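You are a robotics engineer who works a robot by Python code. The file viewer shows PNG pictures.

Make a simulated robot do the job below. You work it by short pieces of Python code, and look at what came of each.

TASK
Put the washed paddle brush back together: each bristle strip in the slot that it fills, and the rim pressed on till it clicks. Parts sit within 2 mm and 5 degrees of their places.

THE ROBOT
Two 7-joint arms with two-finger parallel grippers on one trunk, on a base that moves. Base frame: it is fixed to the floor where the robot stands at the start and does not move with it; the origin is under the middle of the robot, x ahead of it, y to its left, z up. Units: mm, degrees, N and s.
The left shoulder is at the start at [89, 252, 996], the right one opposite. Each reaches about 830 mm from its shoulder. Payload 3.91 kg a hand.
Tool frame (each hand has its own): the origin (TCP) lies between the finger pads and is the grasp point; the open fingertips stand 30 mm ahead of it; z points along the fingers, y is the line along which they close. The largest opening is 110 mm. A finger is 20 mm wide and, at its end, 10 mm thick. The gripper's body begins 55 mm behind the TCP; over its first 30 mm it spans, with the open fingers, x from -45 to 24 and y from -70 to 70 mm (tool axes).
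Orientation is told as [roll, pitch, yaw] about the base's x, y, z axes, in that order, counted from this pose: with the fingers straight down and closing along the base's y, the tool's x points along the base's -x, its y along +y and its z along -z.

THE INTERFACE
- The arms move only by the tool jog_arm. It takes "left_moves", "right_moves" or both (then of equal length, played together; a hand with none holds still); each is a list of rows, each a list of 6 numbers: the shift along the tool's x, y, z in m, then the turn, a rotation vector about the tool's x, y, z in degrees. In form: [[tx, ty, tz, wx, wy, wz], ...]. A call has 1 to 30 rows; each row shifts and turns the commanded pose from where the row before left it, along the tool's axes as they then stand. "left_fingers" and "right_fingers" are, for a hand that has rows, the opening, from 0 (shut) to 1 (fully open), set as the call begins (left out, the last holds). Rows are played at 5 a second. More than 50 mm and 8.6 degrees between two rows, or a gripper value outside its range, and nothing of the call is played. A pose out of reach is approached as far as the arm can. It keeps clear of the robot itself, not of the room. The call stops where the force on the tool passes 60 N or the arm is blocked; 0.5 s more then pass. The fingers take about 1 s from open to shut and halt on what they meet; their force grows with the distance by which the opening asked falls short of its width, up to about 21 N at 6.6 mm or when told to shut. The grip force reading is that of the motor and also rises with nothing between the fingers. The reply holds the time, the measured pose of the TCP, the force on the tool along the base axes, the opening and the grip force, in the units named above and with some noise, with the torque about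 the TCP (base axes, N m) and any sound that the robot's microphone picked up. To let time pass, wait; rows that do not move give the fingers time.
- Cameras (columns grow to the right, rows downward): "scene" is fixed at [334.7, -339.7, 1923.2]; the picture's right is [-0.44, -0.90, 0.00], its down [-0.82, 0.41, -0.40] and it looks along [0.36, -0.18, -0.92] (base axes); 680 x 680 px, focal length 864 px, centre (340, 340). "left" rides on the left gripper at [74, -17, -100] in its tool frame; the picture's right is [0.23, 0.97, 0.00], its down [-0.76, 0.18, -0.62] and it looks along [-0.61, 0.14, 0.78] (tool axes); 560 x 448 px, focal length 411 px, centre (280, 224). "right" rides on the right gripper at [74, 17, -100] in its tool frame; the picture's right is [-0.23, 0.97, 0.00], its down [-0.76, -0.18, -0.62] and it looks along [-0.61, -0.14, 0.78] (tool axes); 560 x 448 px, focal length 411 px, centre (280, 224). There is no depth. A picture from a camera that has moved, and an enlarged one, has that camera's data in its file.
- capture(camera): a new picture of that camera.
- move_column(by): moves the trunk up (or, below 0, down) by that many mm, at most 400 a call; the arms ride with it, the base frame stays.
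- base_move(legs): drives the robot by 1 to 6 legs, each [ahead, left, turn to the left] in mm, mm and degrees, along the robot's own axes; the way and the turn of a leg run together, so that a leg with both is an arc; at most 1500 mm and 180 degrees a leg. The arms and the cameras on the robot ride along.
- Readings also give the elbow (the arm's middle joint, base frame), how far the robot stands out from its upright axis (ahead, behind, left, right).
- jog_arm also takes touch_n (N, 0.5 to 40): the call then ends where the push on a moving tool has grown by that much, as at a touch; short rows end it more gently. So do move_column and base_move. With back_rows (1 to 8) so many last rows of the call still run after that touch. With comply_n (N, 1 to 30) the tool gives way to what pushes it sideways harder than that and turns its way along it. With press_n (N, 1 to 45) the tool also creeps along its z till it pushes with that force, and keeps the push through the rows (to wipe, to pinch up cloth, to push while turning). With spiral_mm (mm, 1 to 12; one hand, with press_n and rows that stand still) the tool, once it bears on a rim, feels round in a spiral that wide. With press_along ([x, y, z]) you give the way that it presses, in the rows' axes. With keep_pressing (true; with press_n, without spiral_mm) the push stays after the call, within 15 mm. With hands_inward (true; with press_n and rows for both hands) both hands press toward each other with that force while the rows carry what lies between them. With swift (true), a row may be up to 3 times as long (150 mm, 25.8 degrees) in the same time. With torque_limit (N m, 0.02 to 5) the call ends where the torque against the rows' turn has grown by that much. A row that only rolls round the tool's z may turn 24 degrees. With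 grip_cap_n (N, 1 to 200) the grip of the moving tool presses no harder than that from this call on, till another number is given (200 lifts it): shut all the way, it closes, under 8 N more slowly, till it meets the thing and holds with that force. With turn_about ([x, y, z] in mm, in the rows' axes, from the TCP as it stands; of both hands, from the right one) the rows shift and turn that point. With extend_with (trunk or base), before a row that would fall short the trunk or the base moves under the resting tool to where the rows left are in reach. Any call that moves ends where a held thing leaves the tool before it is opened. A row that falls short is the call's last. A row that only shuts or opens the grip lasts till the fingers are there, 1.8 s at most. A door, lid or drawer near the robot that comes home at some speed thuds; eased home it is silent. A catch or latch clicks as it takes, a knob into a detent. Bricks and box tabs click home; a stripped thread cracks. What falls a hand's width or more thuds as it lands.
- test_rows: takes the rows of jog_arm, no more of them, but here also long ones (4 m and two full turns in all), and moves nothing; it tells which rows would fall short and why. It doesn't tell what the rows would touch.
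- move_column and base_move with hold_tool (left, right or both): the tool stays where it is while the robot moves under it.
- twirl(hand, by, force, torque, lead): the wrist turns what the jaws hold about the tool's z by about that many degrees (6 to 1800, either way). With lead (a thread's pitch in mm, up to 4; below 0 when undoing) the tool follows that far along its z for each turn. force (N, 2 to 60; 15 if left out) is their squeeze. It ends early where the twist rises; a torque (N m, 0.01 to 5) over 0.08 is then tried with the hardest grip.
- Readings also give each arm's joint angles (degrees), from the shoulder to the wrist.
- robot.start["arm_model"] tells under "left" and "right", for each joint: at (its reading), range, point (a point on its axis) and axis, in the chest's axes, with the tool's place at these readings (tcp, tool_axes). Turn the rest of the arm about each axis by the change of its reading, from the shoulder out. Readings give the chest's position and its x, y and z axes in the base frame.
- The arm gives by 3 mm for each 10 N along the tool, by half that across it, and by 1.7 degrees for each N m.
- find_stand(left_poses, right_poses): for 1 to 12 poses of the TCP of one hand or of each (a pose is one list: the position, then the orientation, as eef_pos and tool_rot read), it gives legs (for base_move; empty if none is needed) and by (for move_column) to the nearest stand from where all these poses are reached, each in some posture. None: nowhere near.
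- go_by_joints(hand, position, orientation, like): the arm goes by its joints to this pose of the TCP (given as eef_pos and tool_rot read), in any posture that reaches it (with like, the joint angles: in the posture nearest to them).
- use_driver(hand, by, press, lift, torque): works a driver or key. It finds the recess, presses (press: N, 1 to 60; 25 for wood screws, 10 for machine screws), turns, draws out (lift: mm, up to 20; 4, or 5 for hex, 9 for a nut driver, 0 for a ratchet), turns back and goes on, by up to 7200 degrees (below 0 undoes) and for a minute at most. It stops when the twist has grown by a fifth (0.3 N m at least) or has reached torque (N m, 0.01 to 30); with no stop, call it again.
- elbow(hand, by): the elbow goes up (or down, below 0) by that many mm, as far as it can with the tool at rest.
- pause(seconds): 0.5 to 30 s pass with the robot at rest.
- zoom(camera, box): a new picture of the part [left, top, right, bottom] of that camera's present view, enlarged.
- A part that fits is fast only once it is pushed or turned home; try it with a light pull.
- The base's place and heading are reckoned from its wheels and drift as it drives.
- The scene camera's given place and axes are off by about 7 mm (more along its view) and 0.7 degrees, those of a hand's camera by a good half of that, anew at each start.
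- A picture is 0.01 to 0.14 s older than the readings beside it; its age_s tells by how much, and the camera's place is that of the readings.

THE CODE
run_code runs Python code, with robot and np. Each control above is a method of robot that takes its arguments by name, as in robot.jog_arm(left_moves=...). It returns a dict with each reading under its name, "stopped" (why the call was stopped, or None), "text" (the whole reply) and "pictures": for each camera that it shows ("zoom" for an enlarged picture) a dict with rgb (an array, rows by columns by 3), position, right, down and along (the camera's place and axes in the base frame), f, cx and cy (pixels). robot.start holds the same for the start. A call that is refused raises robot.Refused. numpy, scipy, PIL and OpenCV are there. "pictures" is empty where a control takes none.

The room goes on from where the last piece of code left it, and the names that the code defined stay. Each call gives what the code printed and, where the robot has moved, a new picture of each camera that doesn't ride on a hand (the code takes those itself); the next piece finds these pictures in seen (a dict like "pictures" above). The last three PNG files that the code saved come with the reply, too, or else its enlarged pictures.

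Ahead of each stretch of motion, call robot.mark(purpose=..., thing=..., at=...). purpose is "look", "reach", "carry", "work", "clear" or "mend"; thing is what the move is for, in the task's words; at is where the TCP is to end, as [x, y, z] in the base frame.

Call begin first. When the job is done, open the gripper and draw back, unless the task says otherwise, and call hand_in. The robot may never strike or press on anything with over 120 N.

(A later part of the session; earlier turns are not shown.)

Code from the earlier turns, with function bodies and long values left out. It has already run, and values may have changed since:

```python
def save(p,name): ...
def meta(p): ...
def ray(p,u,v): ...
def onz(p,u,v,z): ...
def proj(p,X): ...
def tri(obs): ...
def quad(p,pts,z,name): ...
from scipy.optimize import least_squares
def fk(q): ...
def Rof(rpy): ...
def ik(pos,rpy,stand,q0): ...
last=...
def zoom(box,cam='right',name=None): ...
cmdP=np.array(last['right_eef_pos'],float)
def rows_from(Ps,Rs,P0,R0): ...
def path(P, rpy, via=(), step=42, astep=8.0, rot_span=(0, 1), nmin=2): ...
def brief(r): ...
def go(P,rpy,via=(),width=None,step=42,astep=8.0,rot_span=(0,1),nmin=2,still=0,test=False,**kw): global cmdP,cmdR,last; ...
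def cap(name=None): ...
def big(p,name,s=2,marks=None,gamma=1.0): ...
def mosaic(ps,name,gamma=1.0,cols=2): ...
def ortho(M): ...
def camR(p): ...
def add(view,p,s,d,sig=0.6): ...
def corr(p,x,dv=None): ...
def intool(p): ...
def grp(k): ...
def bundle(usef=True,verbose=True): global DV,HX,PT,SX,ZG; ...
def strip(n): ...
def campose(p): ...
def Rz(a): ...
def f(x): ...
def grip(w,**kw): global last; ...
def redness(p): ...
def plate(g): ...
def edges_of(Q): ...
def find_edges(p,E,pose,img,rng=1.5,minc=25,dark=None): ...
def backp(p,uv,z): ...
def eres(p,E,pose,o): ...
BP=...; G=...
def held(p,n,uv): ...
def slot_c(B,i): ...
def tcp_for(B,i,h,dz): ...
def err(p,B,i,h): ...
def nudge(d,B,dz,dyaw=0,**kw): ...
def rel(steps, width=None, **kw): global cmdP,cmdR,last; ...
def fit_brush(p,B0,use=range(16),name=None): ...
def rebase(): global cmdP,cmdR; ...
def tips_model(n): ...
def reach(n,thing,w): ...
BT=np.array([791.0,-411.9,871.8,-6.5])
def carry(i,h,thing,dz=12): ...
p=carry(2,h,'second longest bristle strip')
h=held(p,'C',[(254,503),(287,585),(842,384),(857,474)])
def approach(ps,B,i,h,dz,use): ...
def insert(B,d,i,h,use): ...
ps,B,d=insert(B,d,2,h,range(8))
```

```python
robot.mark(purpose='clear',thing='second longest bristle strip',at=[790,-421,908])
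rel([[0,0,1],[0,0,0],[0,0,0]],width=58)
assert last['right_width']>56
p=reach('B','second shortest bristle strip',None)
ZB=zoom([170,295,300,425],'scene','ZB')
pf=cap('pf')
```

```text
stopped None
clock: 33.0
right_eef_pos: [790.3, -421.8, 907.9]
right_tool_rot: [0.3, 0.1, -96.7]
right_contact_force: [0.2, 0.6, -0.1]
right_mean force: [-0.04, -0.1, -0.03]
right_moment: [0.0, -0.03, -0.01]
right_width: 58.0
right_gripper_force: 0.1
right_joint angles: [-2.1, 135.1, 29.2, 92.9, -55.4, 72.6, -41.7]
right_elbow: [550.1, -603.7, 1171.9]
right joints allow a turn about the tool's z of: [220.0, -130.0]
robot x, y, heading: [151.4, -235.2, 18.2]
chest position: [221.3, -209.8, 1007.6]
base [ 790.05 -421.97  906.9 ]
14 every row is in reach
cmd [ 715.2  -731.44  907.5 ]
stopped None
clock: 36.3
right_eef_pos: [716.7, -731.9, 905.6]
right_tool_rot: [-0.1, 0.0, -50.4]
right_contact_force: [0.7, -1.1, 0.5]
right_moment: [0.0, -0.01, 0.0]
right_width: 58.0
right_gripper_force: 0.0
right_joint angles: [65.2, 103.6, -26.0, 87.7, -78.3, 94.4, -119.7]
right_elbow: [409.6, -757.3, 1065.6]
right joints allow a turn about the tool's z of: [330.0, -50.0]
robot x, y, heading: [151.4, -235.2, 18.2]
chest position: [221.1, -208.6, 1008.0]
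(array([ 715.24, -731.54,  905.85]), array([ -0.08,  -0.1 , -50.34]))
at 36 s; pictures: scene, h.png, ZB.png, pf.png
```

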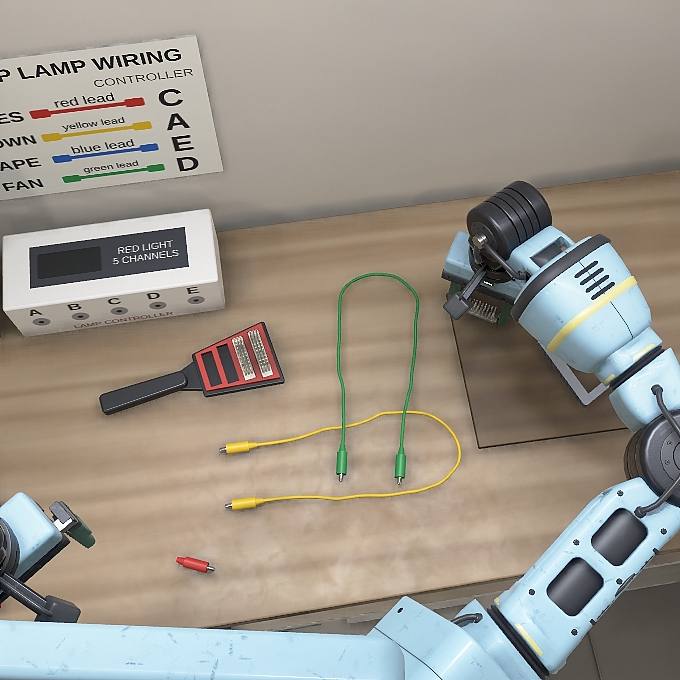

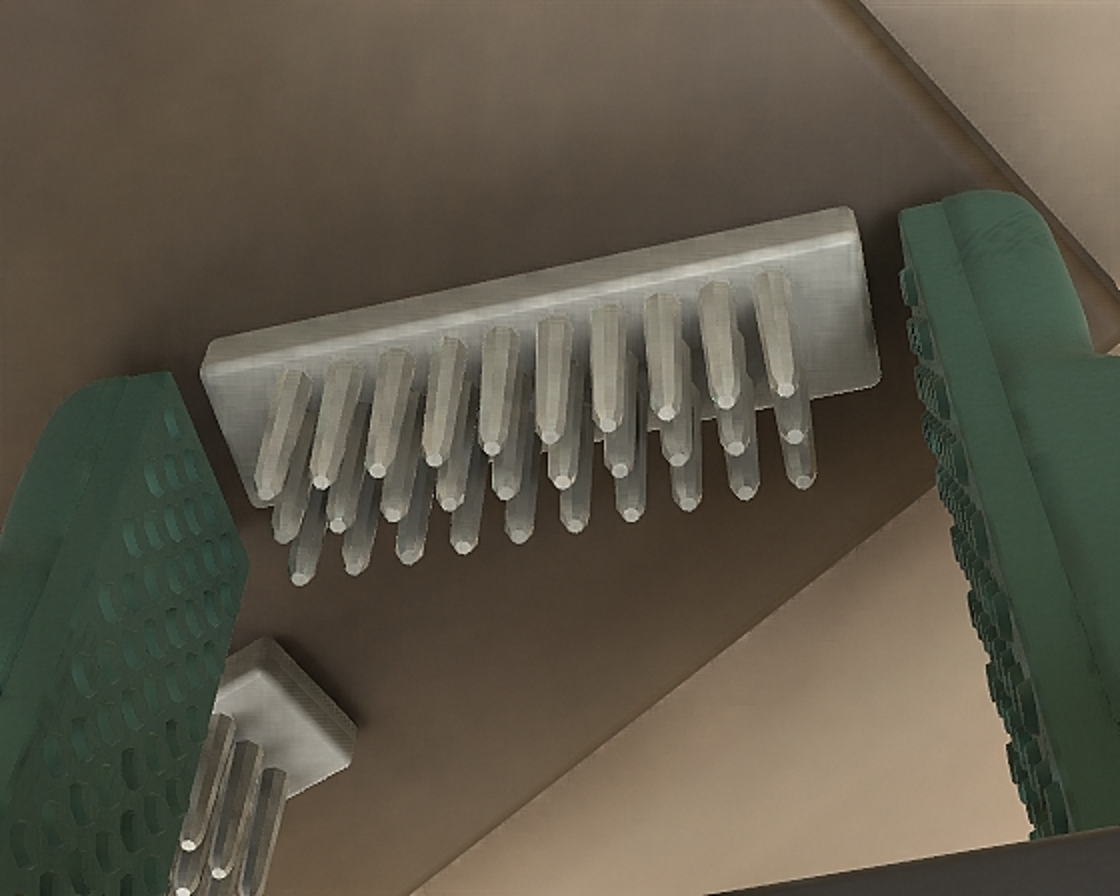

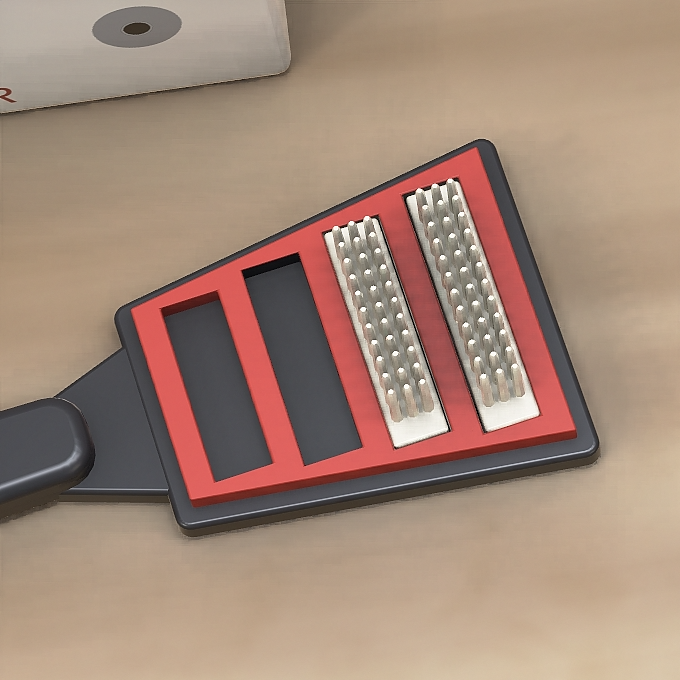

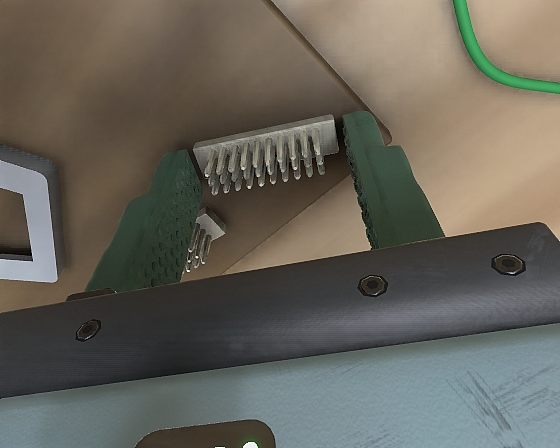

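```python
h=held(p,'B',[(266,493),(300,579),(785,389),(804,482)])
assert abs(h[0])<3 and 14.5<h[2]<22
def scene_brush(ZB):
    pz=corr(ZB,SX);B=BP.copy();E=edges_of(plate(G))
    for rng in(2.5,1.2):
        o=find_edges(pz,E,B,pz['rgb'][...,0].astype(float),rng,minc=50)
        s=least_squares(lambda x:eres(pz,E,np.r_[x[:2],B[2],x[2]],o),B[[0,1,3]],loss='soft_l1',f_scale=.1);B=np.r_[s.x[:2],B[2],s.x[2]]
    print('scene brush',B,B-BP,len(o));return B
BT=scene_brush(ZB)+[0,0,.5,-.1]
grip(0);assert 38<last['right_width']<45
p=carry(1,h,'second shortest bristle strip')
ps=zoom([150,10,390,202]);B=fit_brush(ps,BT,use=range(8),name='fit')
```

```text
held [ 0.87 -0.88 15.09  0.32] [ 0.03  0.17 -0.09 -0.08  0.36  0.14 -0.32 -0.24]
scene brush [ 791.43 -410.68  871.48   -6.64] [ 0.27  0.72  0.   -0.26] 375
stopped None
clock: 37.7
right_eef_pos: [716.7, -731.7, 905.6]
right_tool_rot: [-0.1, 0.0, -50.4]
right_contact_force: [-0.4, 0.4, 0.5]
right_mean force: [-0.01, 0.2, -0.08]
right_moment: [-0.03, -0.01, 0.01]
right_width: 41.3
right_gripper_force: 12.8
right_joint angles: [65.2, 103.6, -26.0, 87.7, -78.3, 94.3, -119.7]
right_elbow: [409.6, -757.3, 1065.6]
right joints allow a turn about the tool's z of: [330.0, -50.0]
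robot x, y, heading: [151.4, -235.2, 18.2]
chest position: [221.2, -208.6, 1008.0]
base [ 715.92 -731.52  905.08]
15 every row is in reach
cmd [ 792.62 -400.61  921.47]
stopped None
clock: 41.2
right_eef_pos: [791.8, -401.5, 925.9]
right_tool_rot: [0.1, 0.4, -96.7]
right_contact_force: [-0.4, 0.4, 0.0]
right_mean force: [0.0, -0.1, -0.23]
right_moment: [0.01, -0.02, 0.01]
right_width: 41.3
right_gripper_force: 11.9
right_joint angles: [-4.6, 135.9, 35.4, 90.6, -56.0, 76.5, -39.4]
right_elbow: [556.1, -598.1, 1169.6]
right joints allow a turn about the tool's z of: [220.0, -140.0]
robot x, y, heading: [151.4, -235.2, 18.2]
chest position: [221.2, -209.1, 1006.8]
brush [ 791.91 -410.95  872.94   -6.55] n 124 res 0.046 [0, 1, 2, 3, 4, 5, 6, 7]
at 41 s; pictures: scene, h.png, fit.png
```

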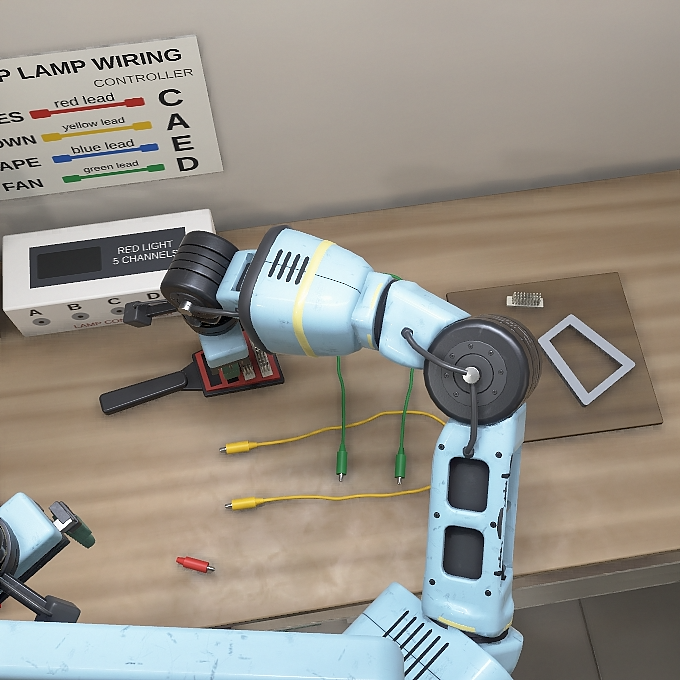

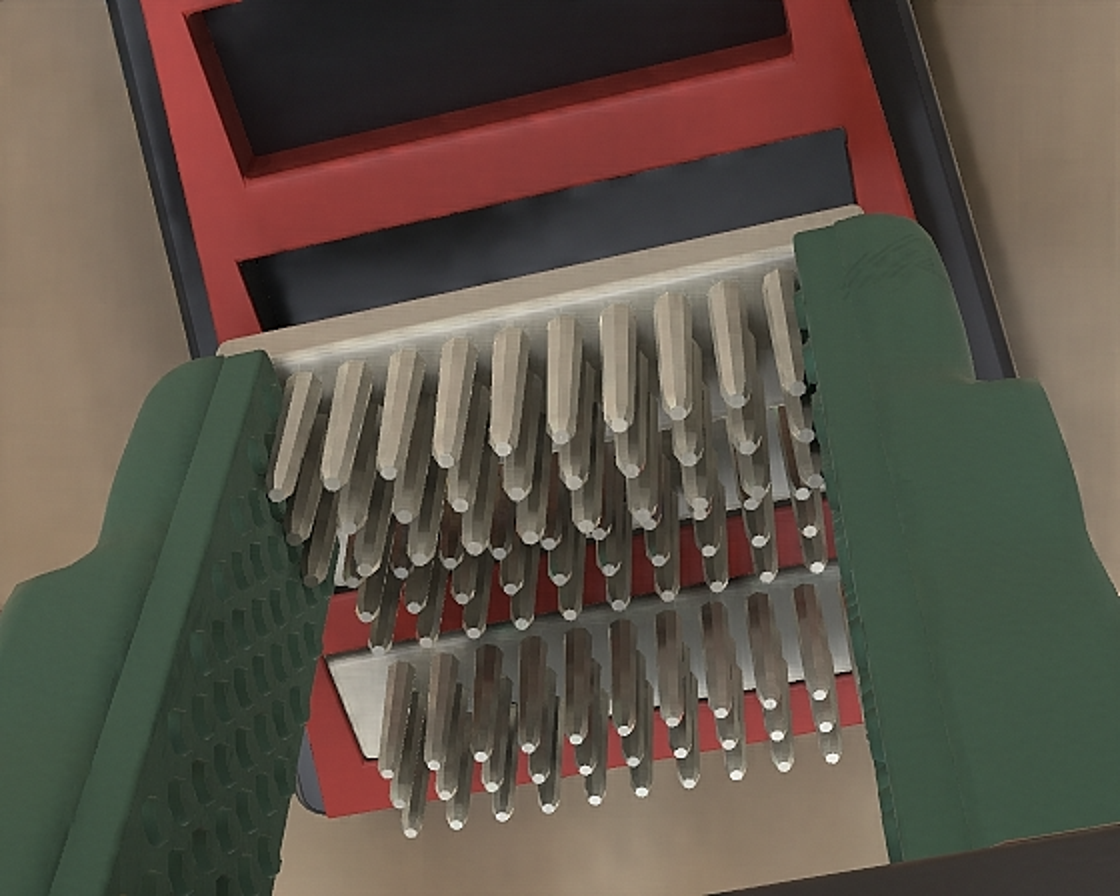

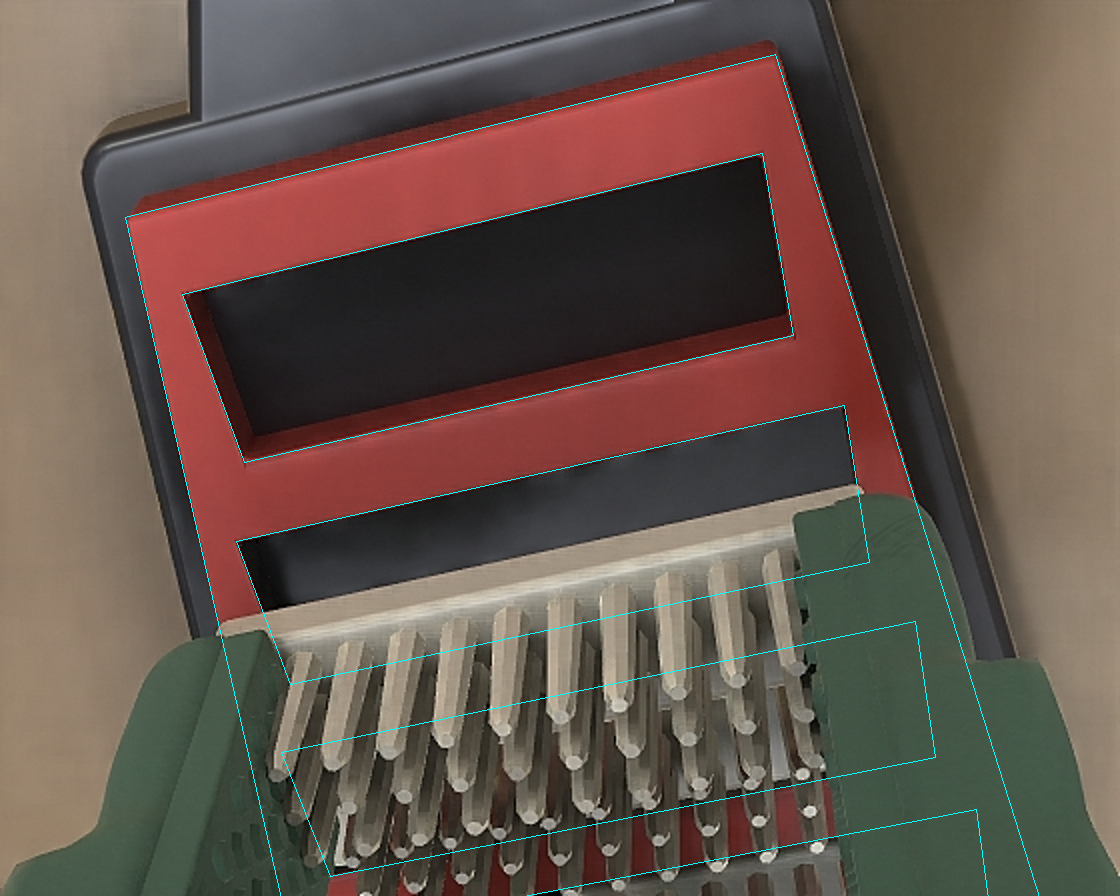

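```python
h=held(p,'B',[(277,495),(311,581),(796,388),(813,481)])
def approach(ps,B,i,h,dz,use,pre=(0.3,1.0),box=[150,10,390,202]):
    d=err(ps,B,i,h);e=campose(ps)[1];ye=e[2]+90-h[3]-B[3]
    assert np.abs(d[:2]).max()<4.5 and abs(ye)<3
    nudge(d[:2]-pre,B,dz-d[2],dyaw=-ye if abs(ye)>.15 else 0,step=4,still=2)
    ps=zoom(box);B=fit_brush(ps,BT,use=use,name='fit');d=err(ps,B,i,h)
    return ps,B,d
ps,B,d=approach(ps,B,1,h,2.5,range(8))
```

```text
held [ 0.59 -0.15 15.19 -0.04] [-0.04  0.17 -0.04 -0.24 -0.2   0.25  0.28 -0.2 ]
pose [ 793.41 -400.67  925.9 ] [ -0.01   0.23 -96.54] strip bottom rel. slot [ 0.16  0.12 15.37] yaw err 0.05
cmd [ 792.86 -399.75  908.6 ]
stopped None
clock: 42.5
right_eef_pos: [793.5, -401.1, 911.2]
right_tool_rot: [0.0, 0.3, -96.7]
right_contact_force: [0.4, -0.4, -0.3]
right_mean force: [-0.14, -0.47, -0.05]
right_moment: [0.0, 0.01, 0.02]
right_width: 41.3
right_gripper_force: 12.3
right_joint angles: [-5.7, 135.8, 34.9, 91.4, -56.6, 74.7, -39.0]
right_elbow: [559.8, -594.6, 1166.4]
right joints allow a turn about the tool's z of: [220.0, -140.0]
robot x, y, heading: [151.4, -235.2, 18.2]
chest position: [221.2, -209.2, 1006.8]
brush [ 792.17 -410.12  870.16   -6.7 ] n 78 res 0.053 [0, 1, 2, 3]
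pose [ 794.05 -398.89  909.66] [ -0.03   0.27 -96.57] strip bottom rel. slot [0.39 1.13 1.91] yaw err 0.17
at 43 s; pictures: scene, fit.png
```

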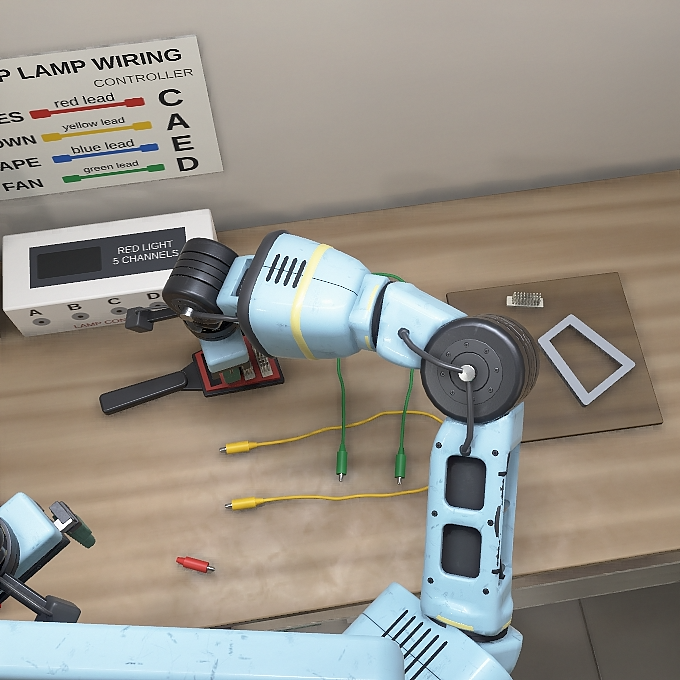

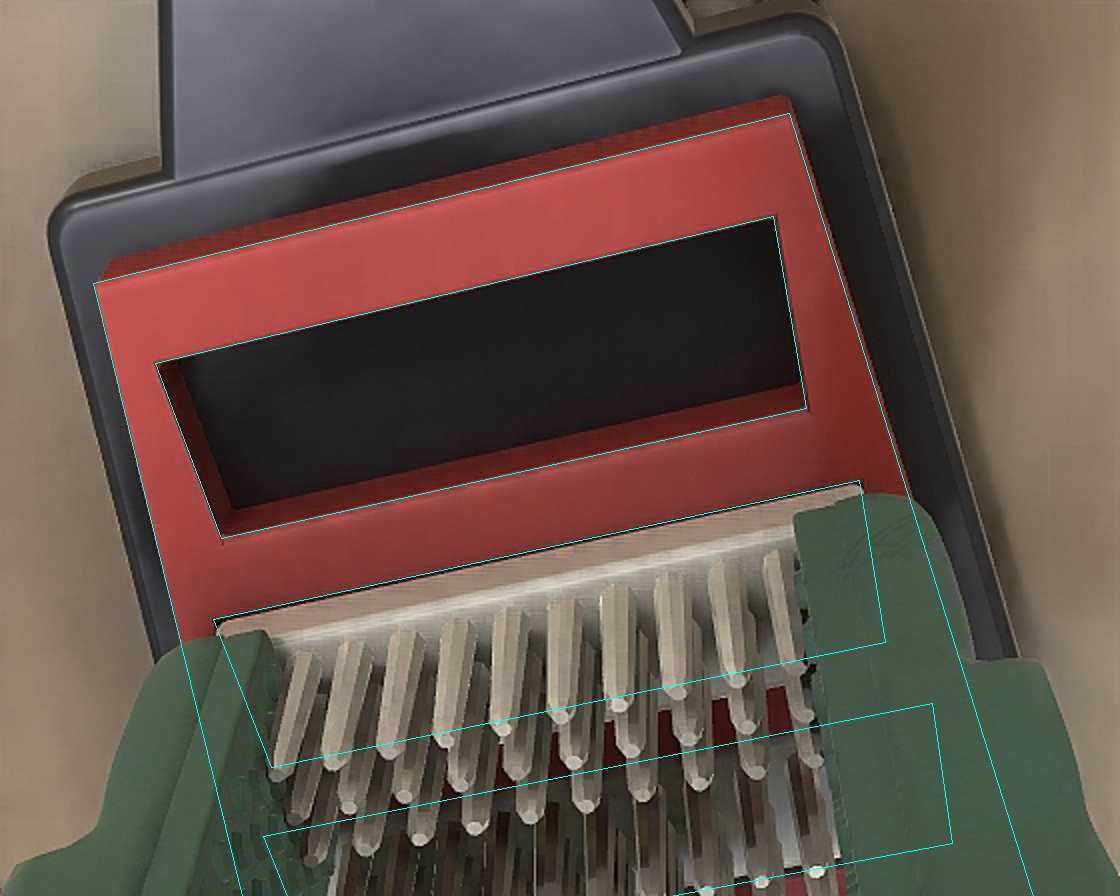

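```python
ps,B,d=insert(B,d*[.8,.85,1],1,h,range(4))
```

```text
stopped None
clock: 44.6
right_eef_pos: [791.7, -401.5, 904.3]
right_tool_rot: [0.1, 0.4, -96.7]
right_contact_force: [0.6, -1.1, 3.0]
right_moment: [-0.02, 0.06, 0.02]
right_width: 41.3
right_gripper_force: 12.8
right_joint angles: [-6.3, 135.6, 34.6, 91.8, -57.1, 73.7, -38.8]
right_elbow: [559.6, -593.8, 1165.5]
right joints allow a turn about the tool's z of: [220.0, -140.0]
robot x, y, heading: [151.4, -235.2, 18.2]
chest position: [221.0, -209.1, 1006.9]
brush [ 792.03 -410.28  870.87   -6.58] n 78 res 0.061 [0, 1, 2, 3]
pose [ 793.78 -400.04  902.96] [  0.02   0.26 -96.53] strip bottom rel. slot [ 0.42  0.12 -5.5 ] yaw err 0.1
at 45 s; pictures: scene, fit.png
```

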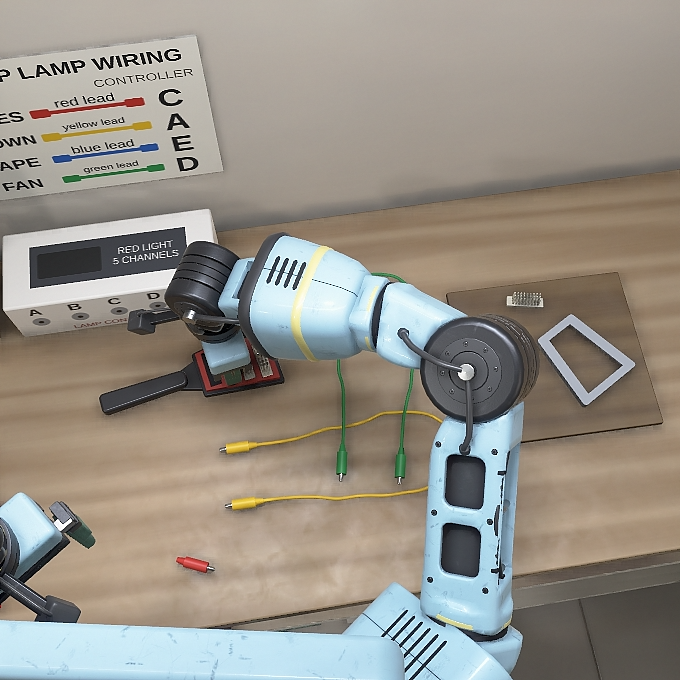

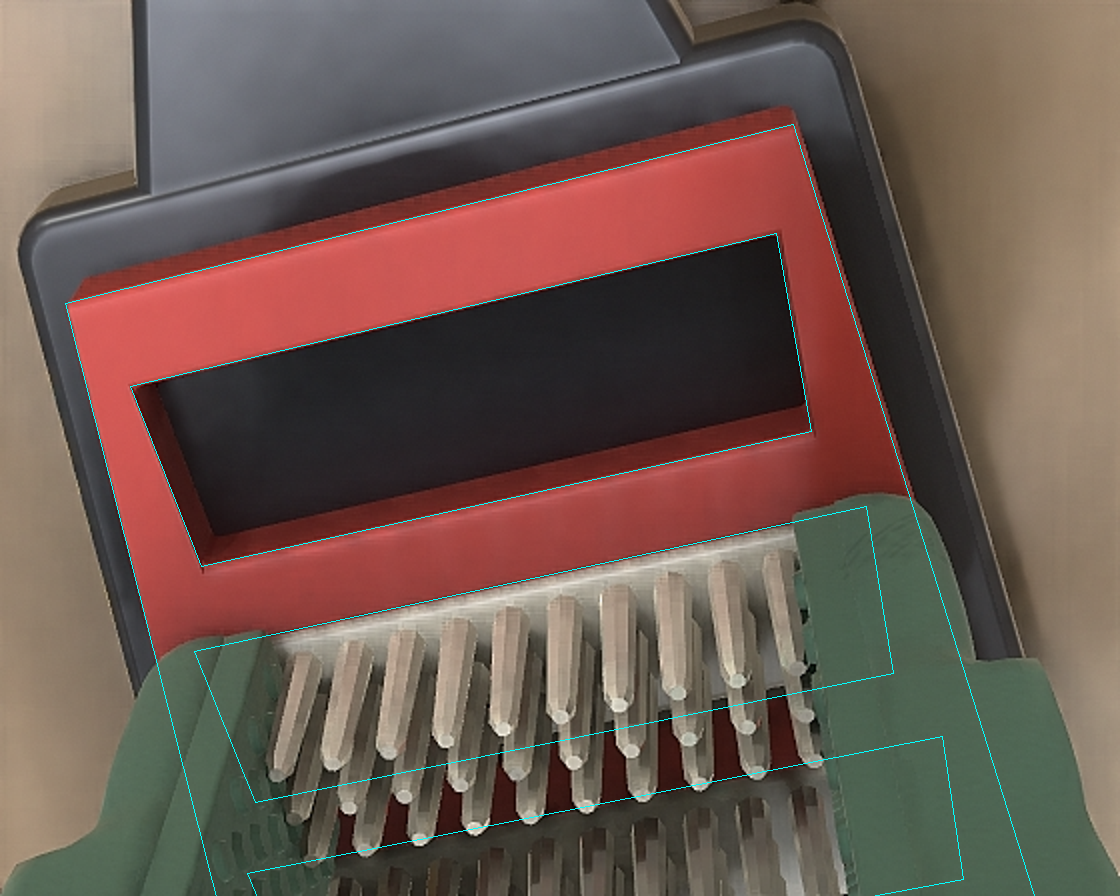

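```python
robot.mark(purpose='clear',thing='second shortest bristle strip',at=[792,-401,905])
rel([[0,0,1.2],[0,0,0],[0,0,0]],width=52)
assert last['right_width']>50
p=reach('A','shortest bristle strip',None)
ZB=zoom([170,295,300,425],'scene','ZB')
pf=cap('pf')
```

```text
stopped None
clock: 45.3
right_eef_pos: [791.6, -401.5, 904.1]
right_tool_rot: [0.0, 0.4, -96.7]
right_contact_force: [0.5, -0.4, -0.4]
right_mean force: [-0.17, -0.51, 0.27]
right_moment: [-0.02, 0.0, 0.01]
right_width: 52.2
right_gripper_force: 0.1
right_joint angles: [-6.2, 135.6, 34.6, 91.8, -57.0, 73.8, -38.9]
right_elbow: [559.6, -593.8, 1165.5]
right joints allow a turn about the tool's z of: [220.0, -140.0]
robot x, y, heading: [151.4, -235.2, 18.2]
chest position: [221.2, -209.2, 1006.8]
base [ 792.68 -400.81  902.84]
17 every row is in reach
cmd [ 699.12 -794.38  907.5 ]
stopped None
clock: 49.5
right_eef_pos: [697.3, -792.5, 910.6]
right_tool_rot: [-0.2, -0.1, -29.6]
right_contact_force: [-0.2, -0.1, 0.4]
right_moment: [-0.03, -0.01, -0.02]
right_width: 52.2
right_gripper_force: 0.1
right_joint angles: [72.9, 106.3, -35.8, 80.6, -77.7, 94.2, -150.8]
right_elbow: [393.6, -761.7, 1070.1]
right joints allow a turn about the tool's z of: [360.0, -20.0]
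robot x, y, heading: [151.4, -235.2, 18.2]
chest position: [221.2, -209.2, 1007.0]
(array([ 698.69, -791.81,  909.61]), array([ -0.26,  -0.1 , -29.7 ]))
at 50 s; pictures: scene, h.png, ZB.png, pf.png
```

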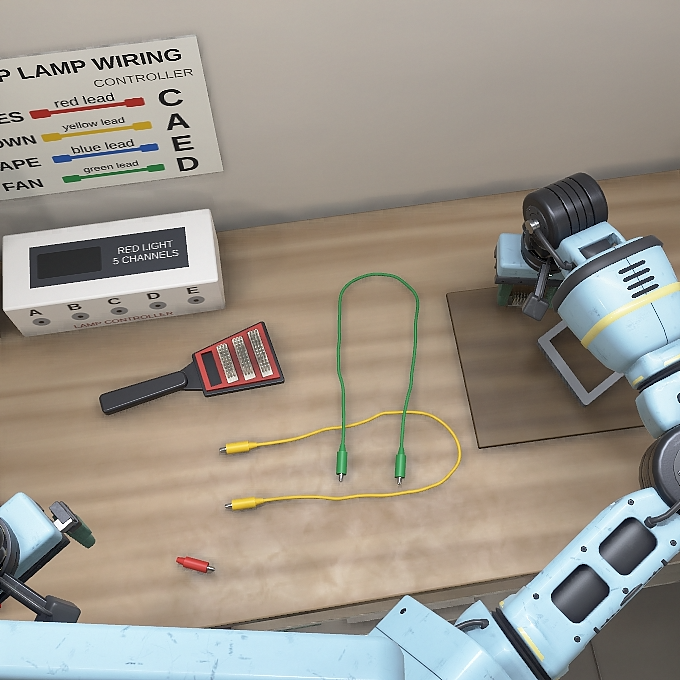

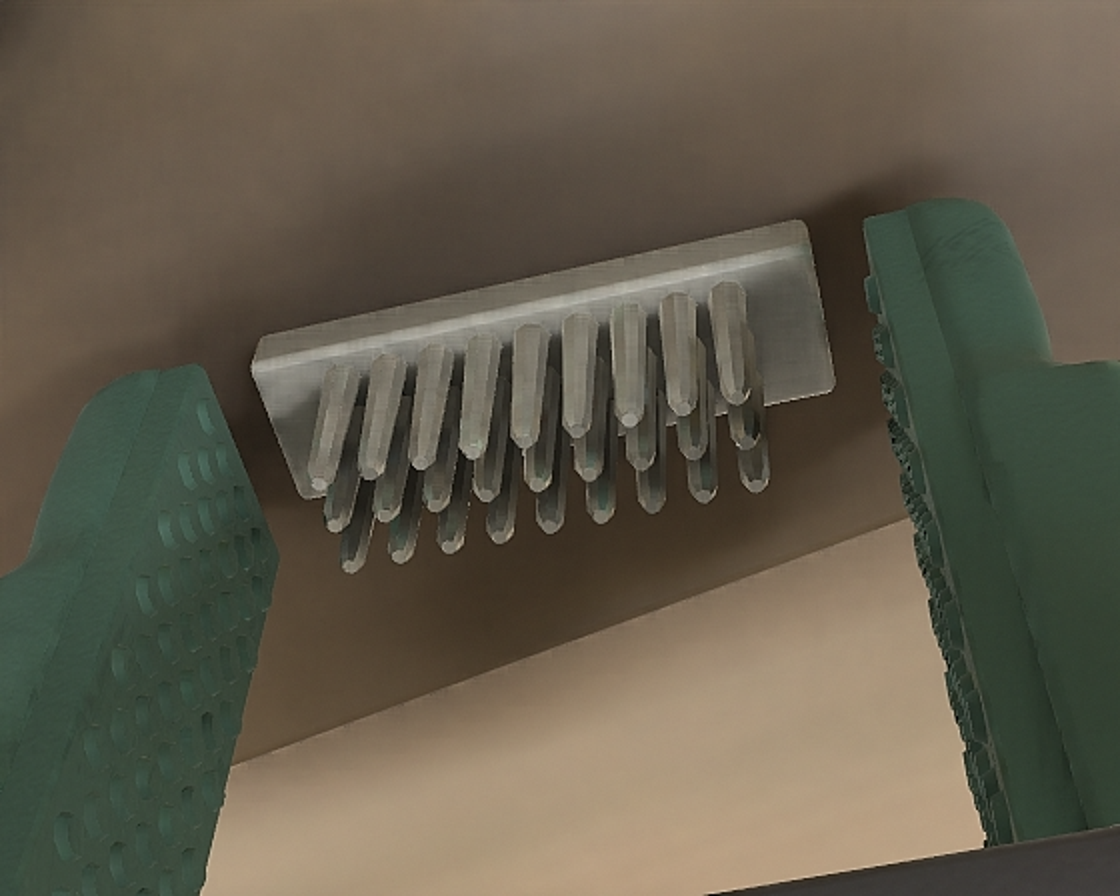

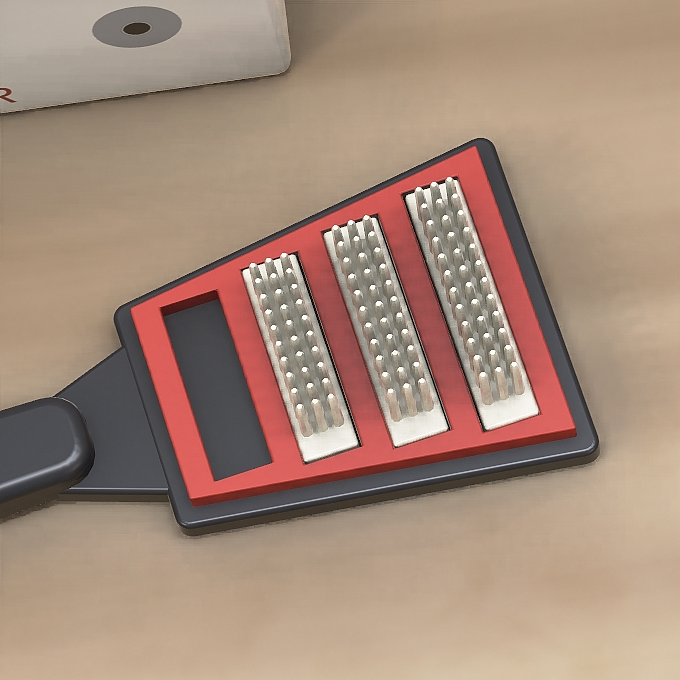

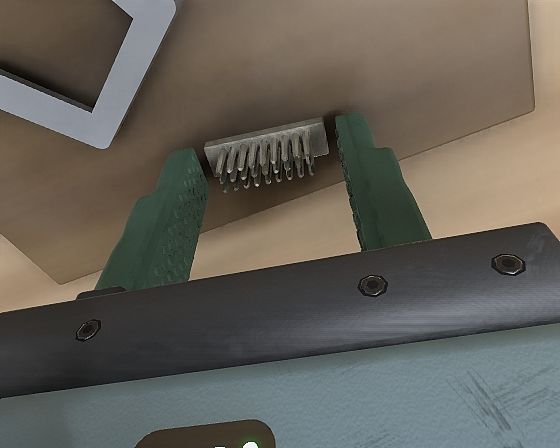

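```python
h=held(p,'A',[(318,485),(351,567),(736,398),(756,486)])
assert abs(h[0])<3.5 and 14.5<h[2]<22
RimA=zoom([0,0,200,160])
BT=scene_brush(ZB)+[0,0,.5,-.1]
grip(0);assert 32<last['right_width']<38
p=carry(0,h,'shortest bristle strip')
U0=[0,1,3,16,18,19]
ps=zoom([150,10,390,202]);B=fit_brush(ps,BT,use=U0,name='fit')
```

```text
held [-2.02 -1.54 20.23 -0.17] [ 0.32 -0.07 -0.31  0.21  0.15 -0.06 -0.17 -0.07]
scene brush [ 791.72 -410.67  871.48   -6.53] [ 0.56  0.73  0.   -0.15] 289
stopped None
clock: 50.6
right_eef_pos: [697.2, -792.5, 910.8]
right_tool_rot: [-0.2, -0.1, -29.6]
right_contact_force: [0.7, 0.3, 0.1]
right_mean force: [-0.16, -0.1, -0.01]
right_moment: [-0.01, 0.0, 0.02]
right_width: 34.9
right_gripper_force: 14.3
right_joint angles: [72.9, 106.3, -35.8, 80.6, -77.7, 94.3, -150.8]
right_elbow: [389.7, -759.7, 1073.1]
right joints allow a turn about the tool's z of: [360.0, -20.0]
robot x, y, heading: [151.4, -235.2, 18.2]
chest position: [221.2, -209.2, 1007.0]
base [ 697.89 -792.12  909.71]
18 every row is in reach
cmd [ 795.77 -375.87  926.62]
stopped None
clock: 54.7
right_eef_pos: [795.8, -378.5, 928.5]
right_tool_rot: [0.1, -0.1, -96.4]
right_contact_force: [-0.8, 0.2, -0.3]
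right_mean force: [-0.06, -0.21, -0.1]
right_moment: [-0.01, -0.03, -0.01]
right_width: 34.9
right_gripper_force: 14.3
right_joint angles: [-9.1, 136.7, 42.3, 88.6, -58.3, 79.4, -36.5]
right_elbow: [568.7, -583.3, 1160.6]
right joints allow a turn about the tool's z of: [210.0, -140.0]
robot x, y, heading: [151.4, -235.2, 18.2]
chest position: [221.2, -209.2, 1006.9]
brush [ 791.44 -411.32  873.59   -6.52] n 97 res 0.035 [0, 1, 3, 16, 18, 19]
at 55 s; pictures: scene, h.png, fit.png
```

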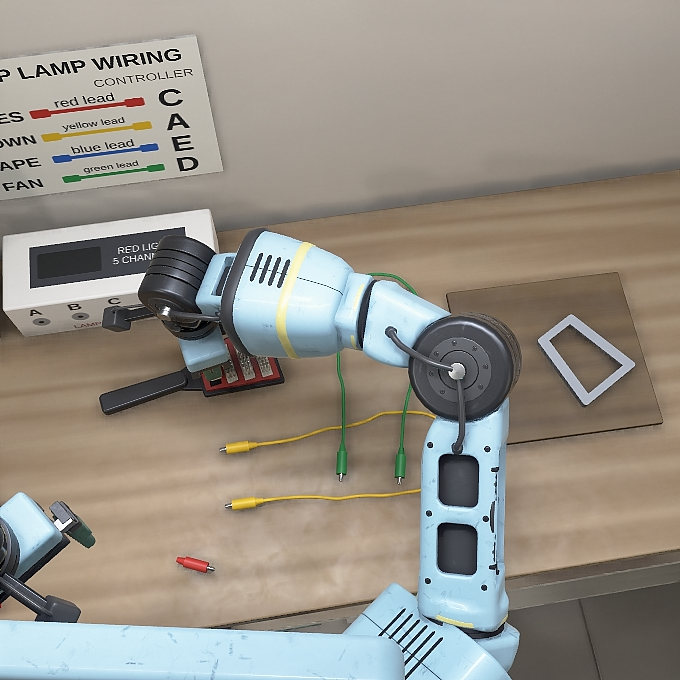

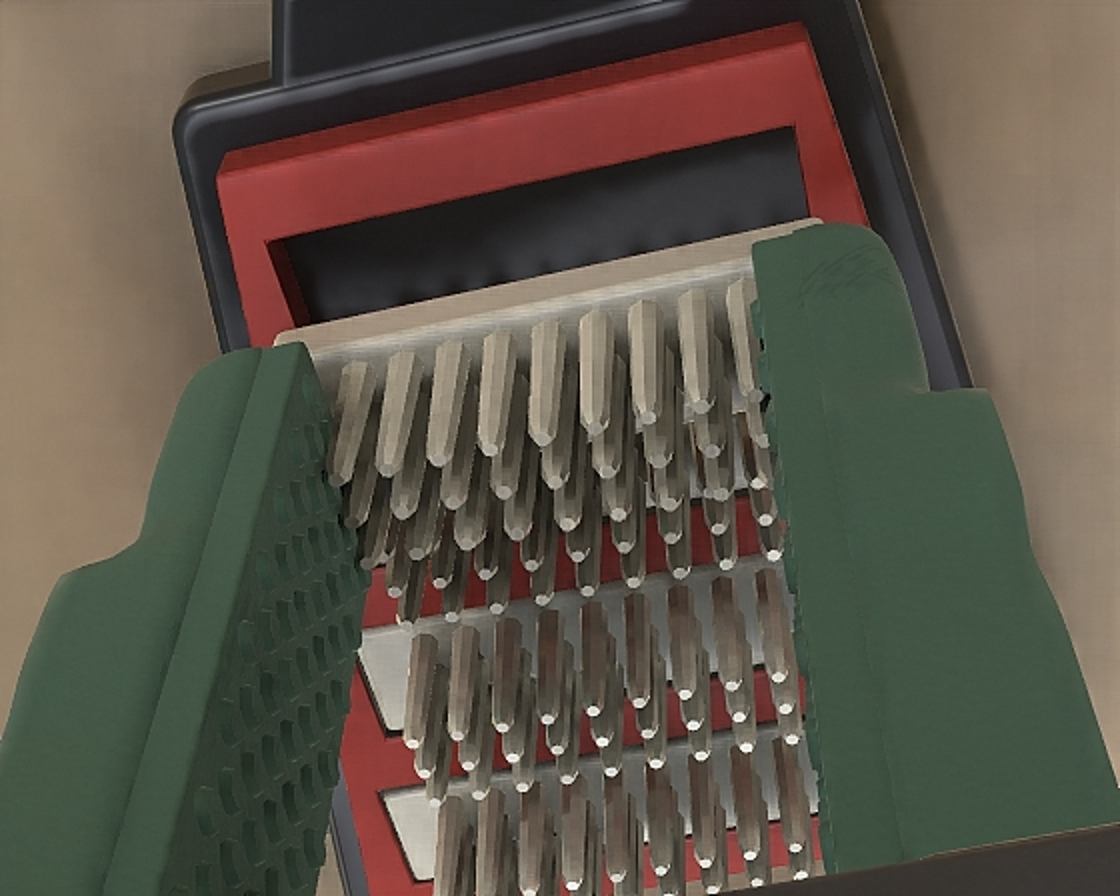

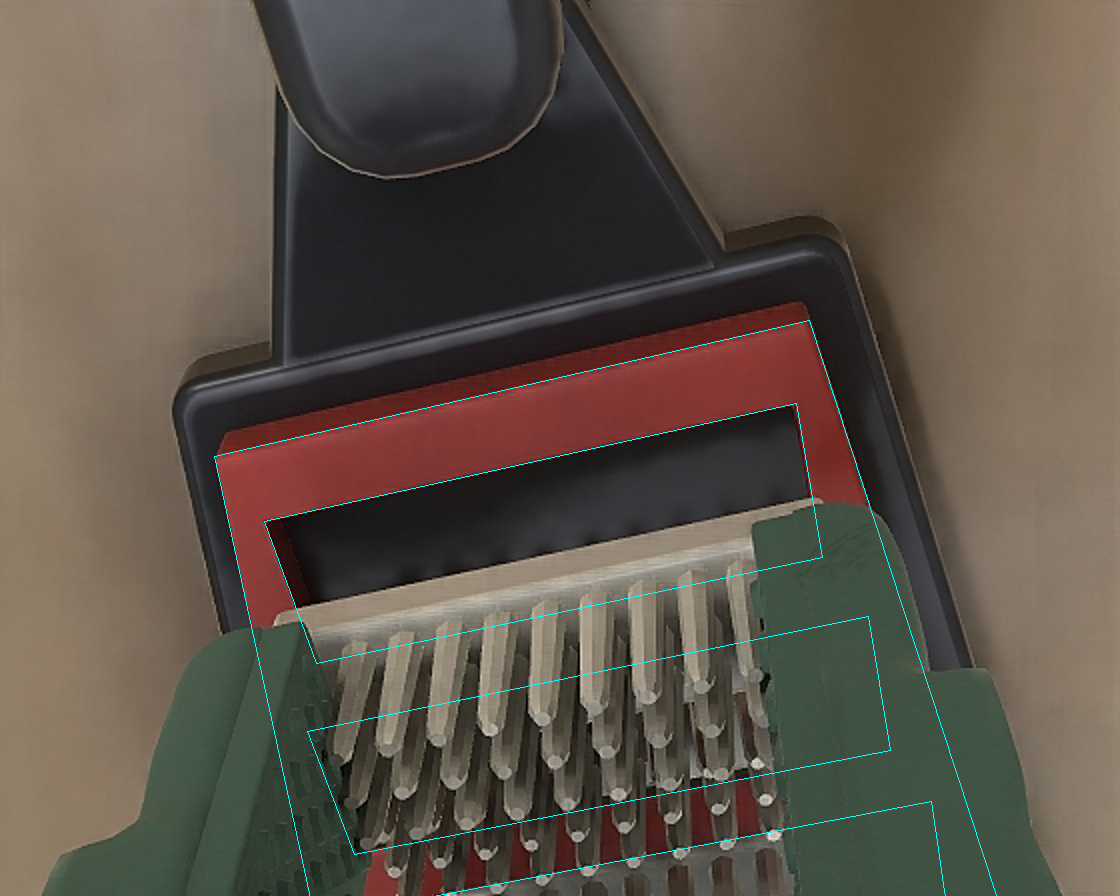

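```python
h=held(p,'A',[(337,481),(368,564),(754,395.5),(773,484)])
ps,B,d=approach(ps,B,0,h,2.5,U0,pre=(0,0))
```

```text
held [-2.4  -0.2  20.78  0.03] [ 0.03  0.15 -0.09 -0.09  0.18  0.13 -0.13 -0.2 ]
pose [ 796.25 -379.16  929.06] [ -0.02  -0.12 -96.37] strip bottom rel. slot [ 0.92 -3.02 12.3 ] yaw err 0.12
cmd [ 795.2  -372.76  916.82]
stopped None
clock: 55.8
right_eef_pos: [795.2, -375.1, 920.5]
right_tool_rot: [0.1, -0.2, -96.4]
right_contact_force: [-0.5, -0.6, -0.1]
right_mean force: [-0.32, -0.08, -0.01]
right_moment: [0.03, 0.02, 0.01]
right_width: 34.9
right_gripper_force: 14.1
right_joint angles: [-9.9, 137.0, 42.1, 89.1, -58.6, 78.1, -36.0]
right_elbow: [568.5, -580.7, 1156.8]
right joints allow a turn about the tool's z of: [210.0, -140.0]
robot x, y, heading: [151.4, -235.2, 18.2]
chest position: [221.2, -209.2, 1006.9]
brush [ 791.83 -410.33  872.89   -6.59] n 69 res 0.024 [0, 16, 18, 19]
pose [ 796.38 -375.1   919.18] [  0.04  -0.07 -96.35] strip bottom rel. slot [0.31 0.04 3.12] yaw err 0.21
at 56 s; pictures: scene, fit.png
```

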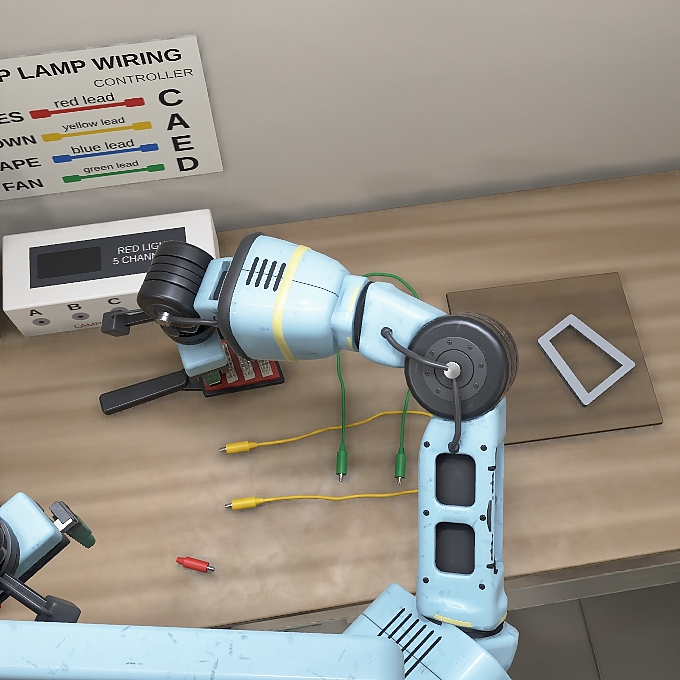

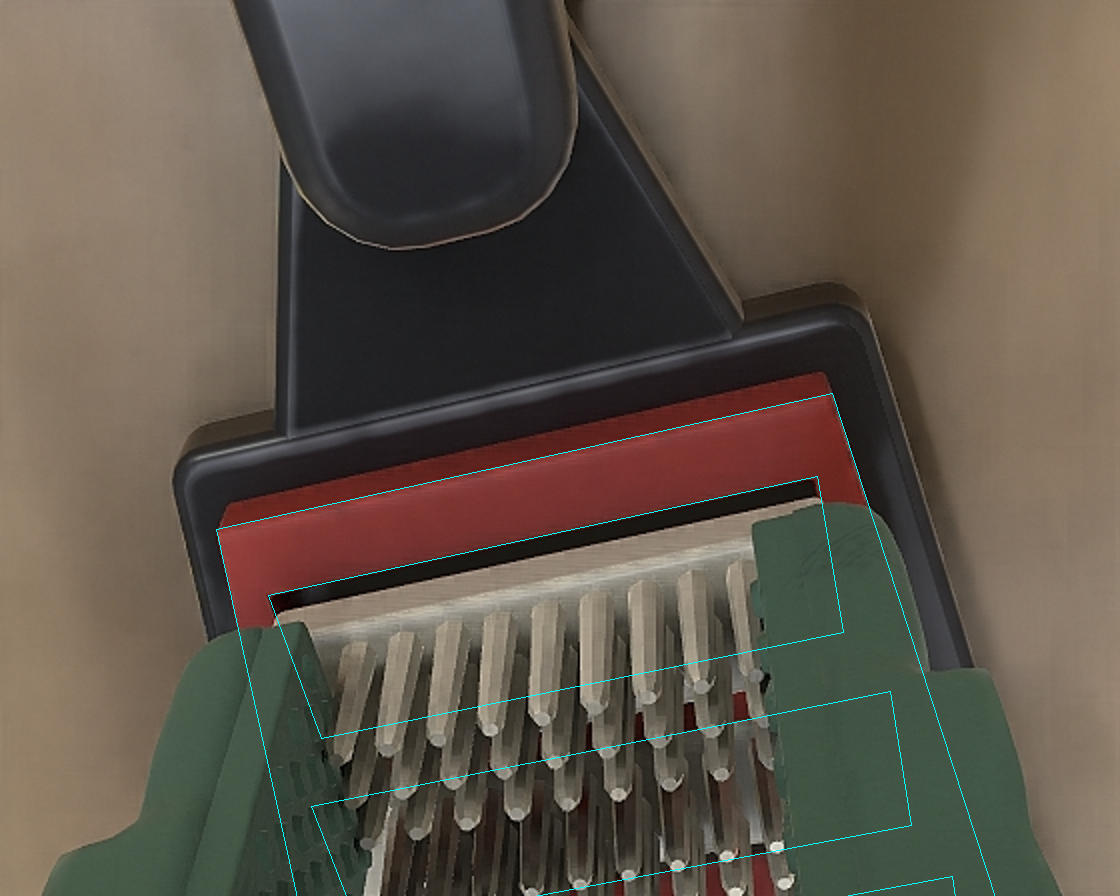

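```python
ps,B,d=insert(B,d,0,h,U0)
```

```text
stopped stopped in row 10 (right hand): the force on the tool changed by as much as was asked; the commanded pose now lies on the row's line, as far along as the tool got
clock: 58.6
right_eef_pos: [793.7, -376.6, 910.0]
right_tool_rot: [0.1, -0.1, -96.4]
right_contact_force: [0.1, -0.3, 0.2]
right_moment: [0.02, -0.01, 0.02]
right_width: 34.9
right_gripper_force: 13.8
right_joint angles: [-10.4, 136.7, 41.6, 90.2, -59.2, 76.8, -35.4]
right_elbow: [572.6, -584.7, 1157.4]
right joints allow a turn about the tool's z of: [210.0, -140.0]
robot x, y, heading: [151.4, -235.2, 18.2]
chest position: [221.2, -209.1, 1006.9]
stopped in row 10 (right hand): the force on the tool changed by as much as was asked; the commanded pose now lies on the row's line, as far along as the tool got
brush [ 790.09 -408.16  871.08   -6.48] n 48 res 0.016 [16, 18, 19]
pose [ 793.37 -375.4   909.13] [  0.05  -0.19 -96.35] strip bottom rel. slot [-0.6  -2.64 -5.12] yaw err 0.1
at 59 s; pictures: scene, fit.png
```

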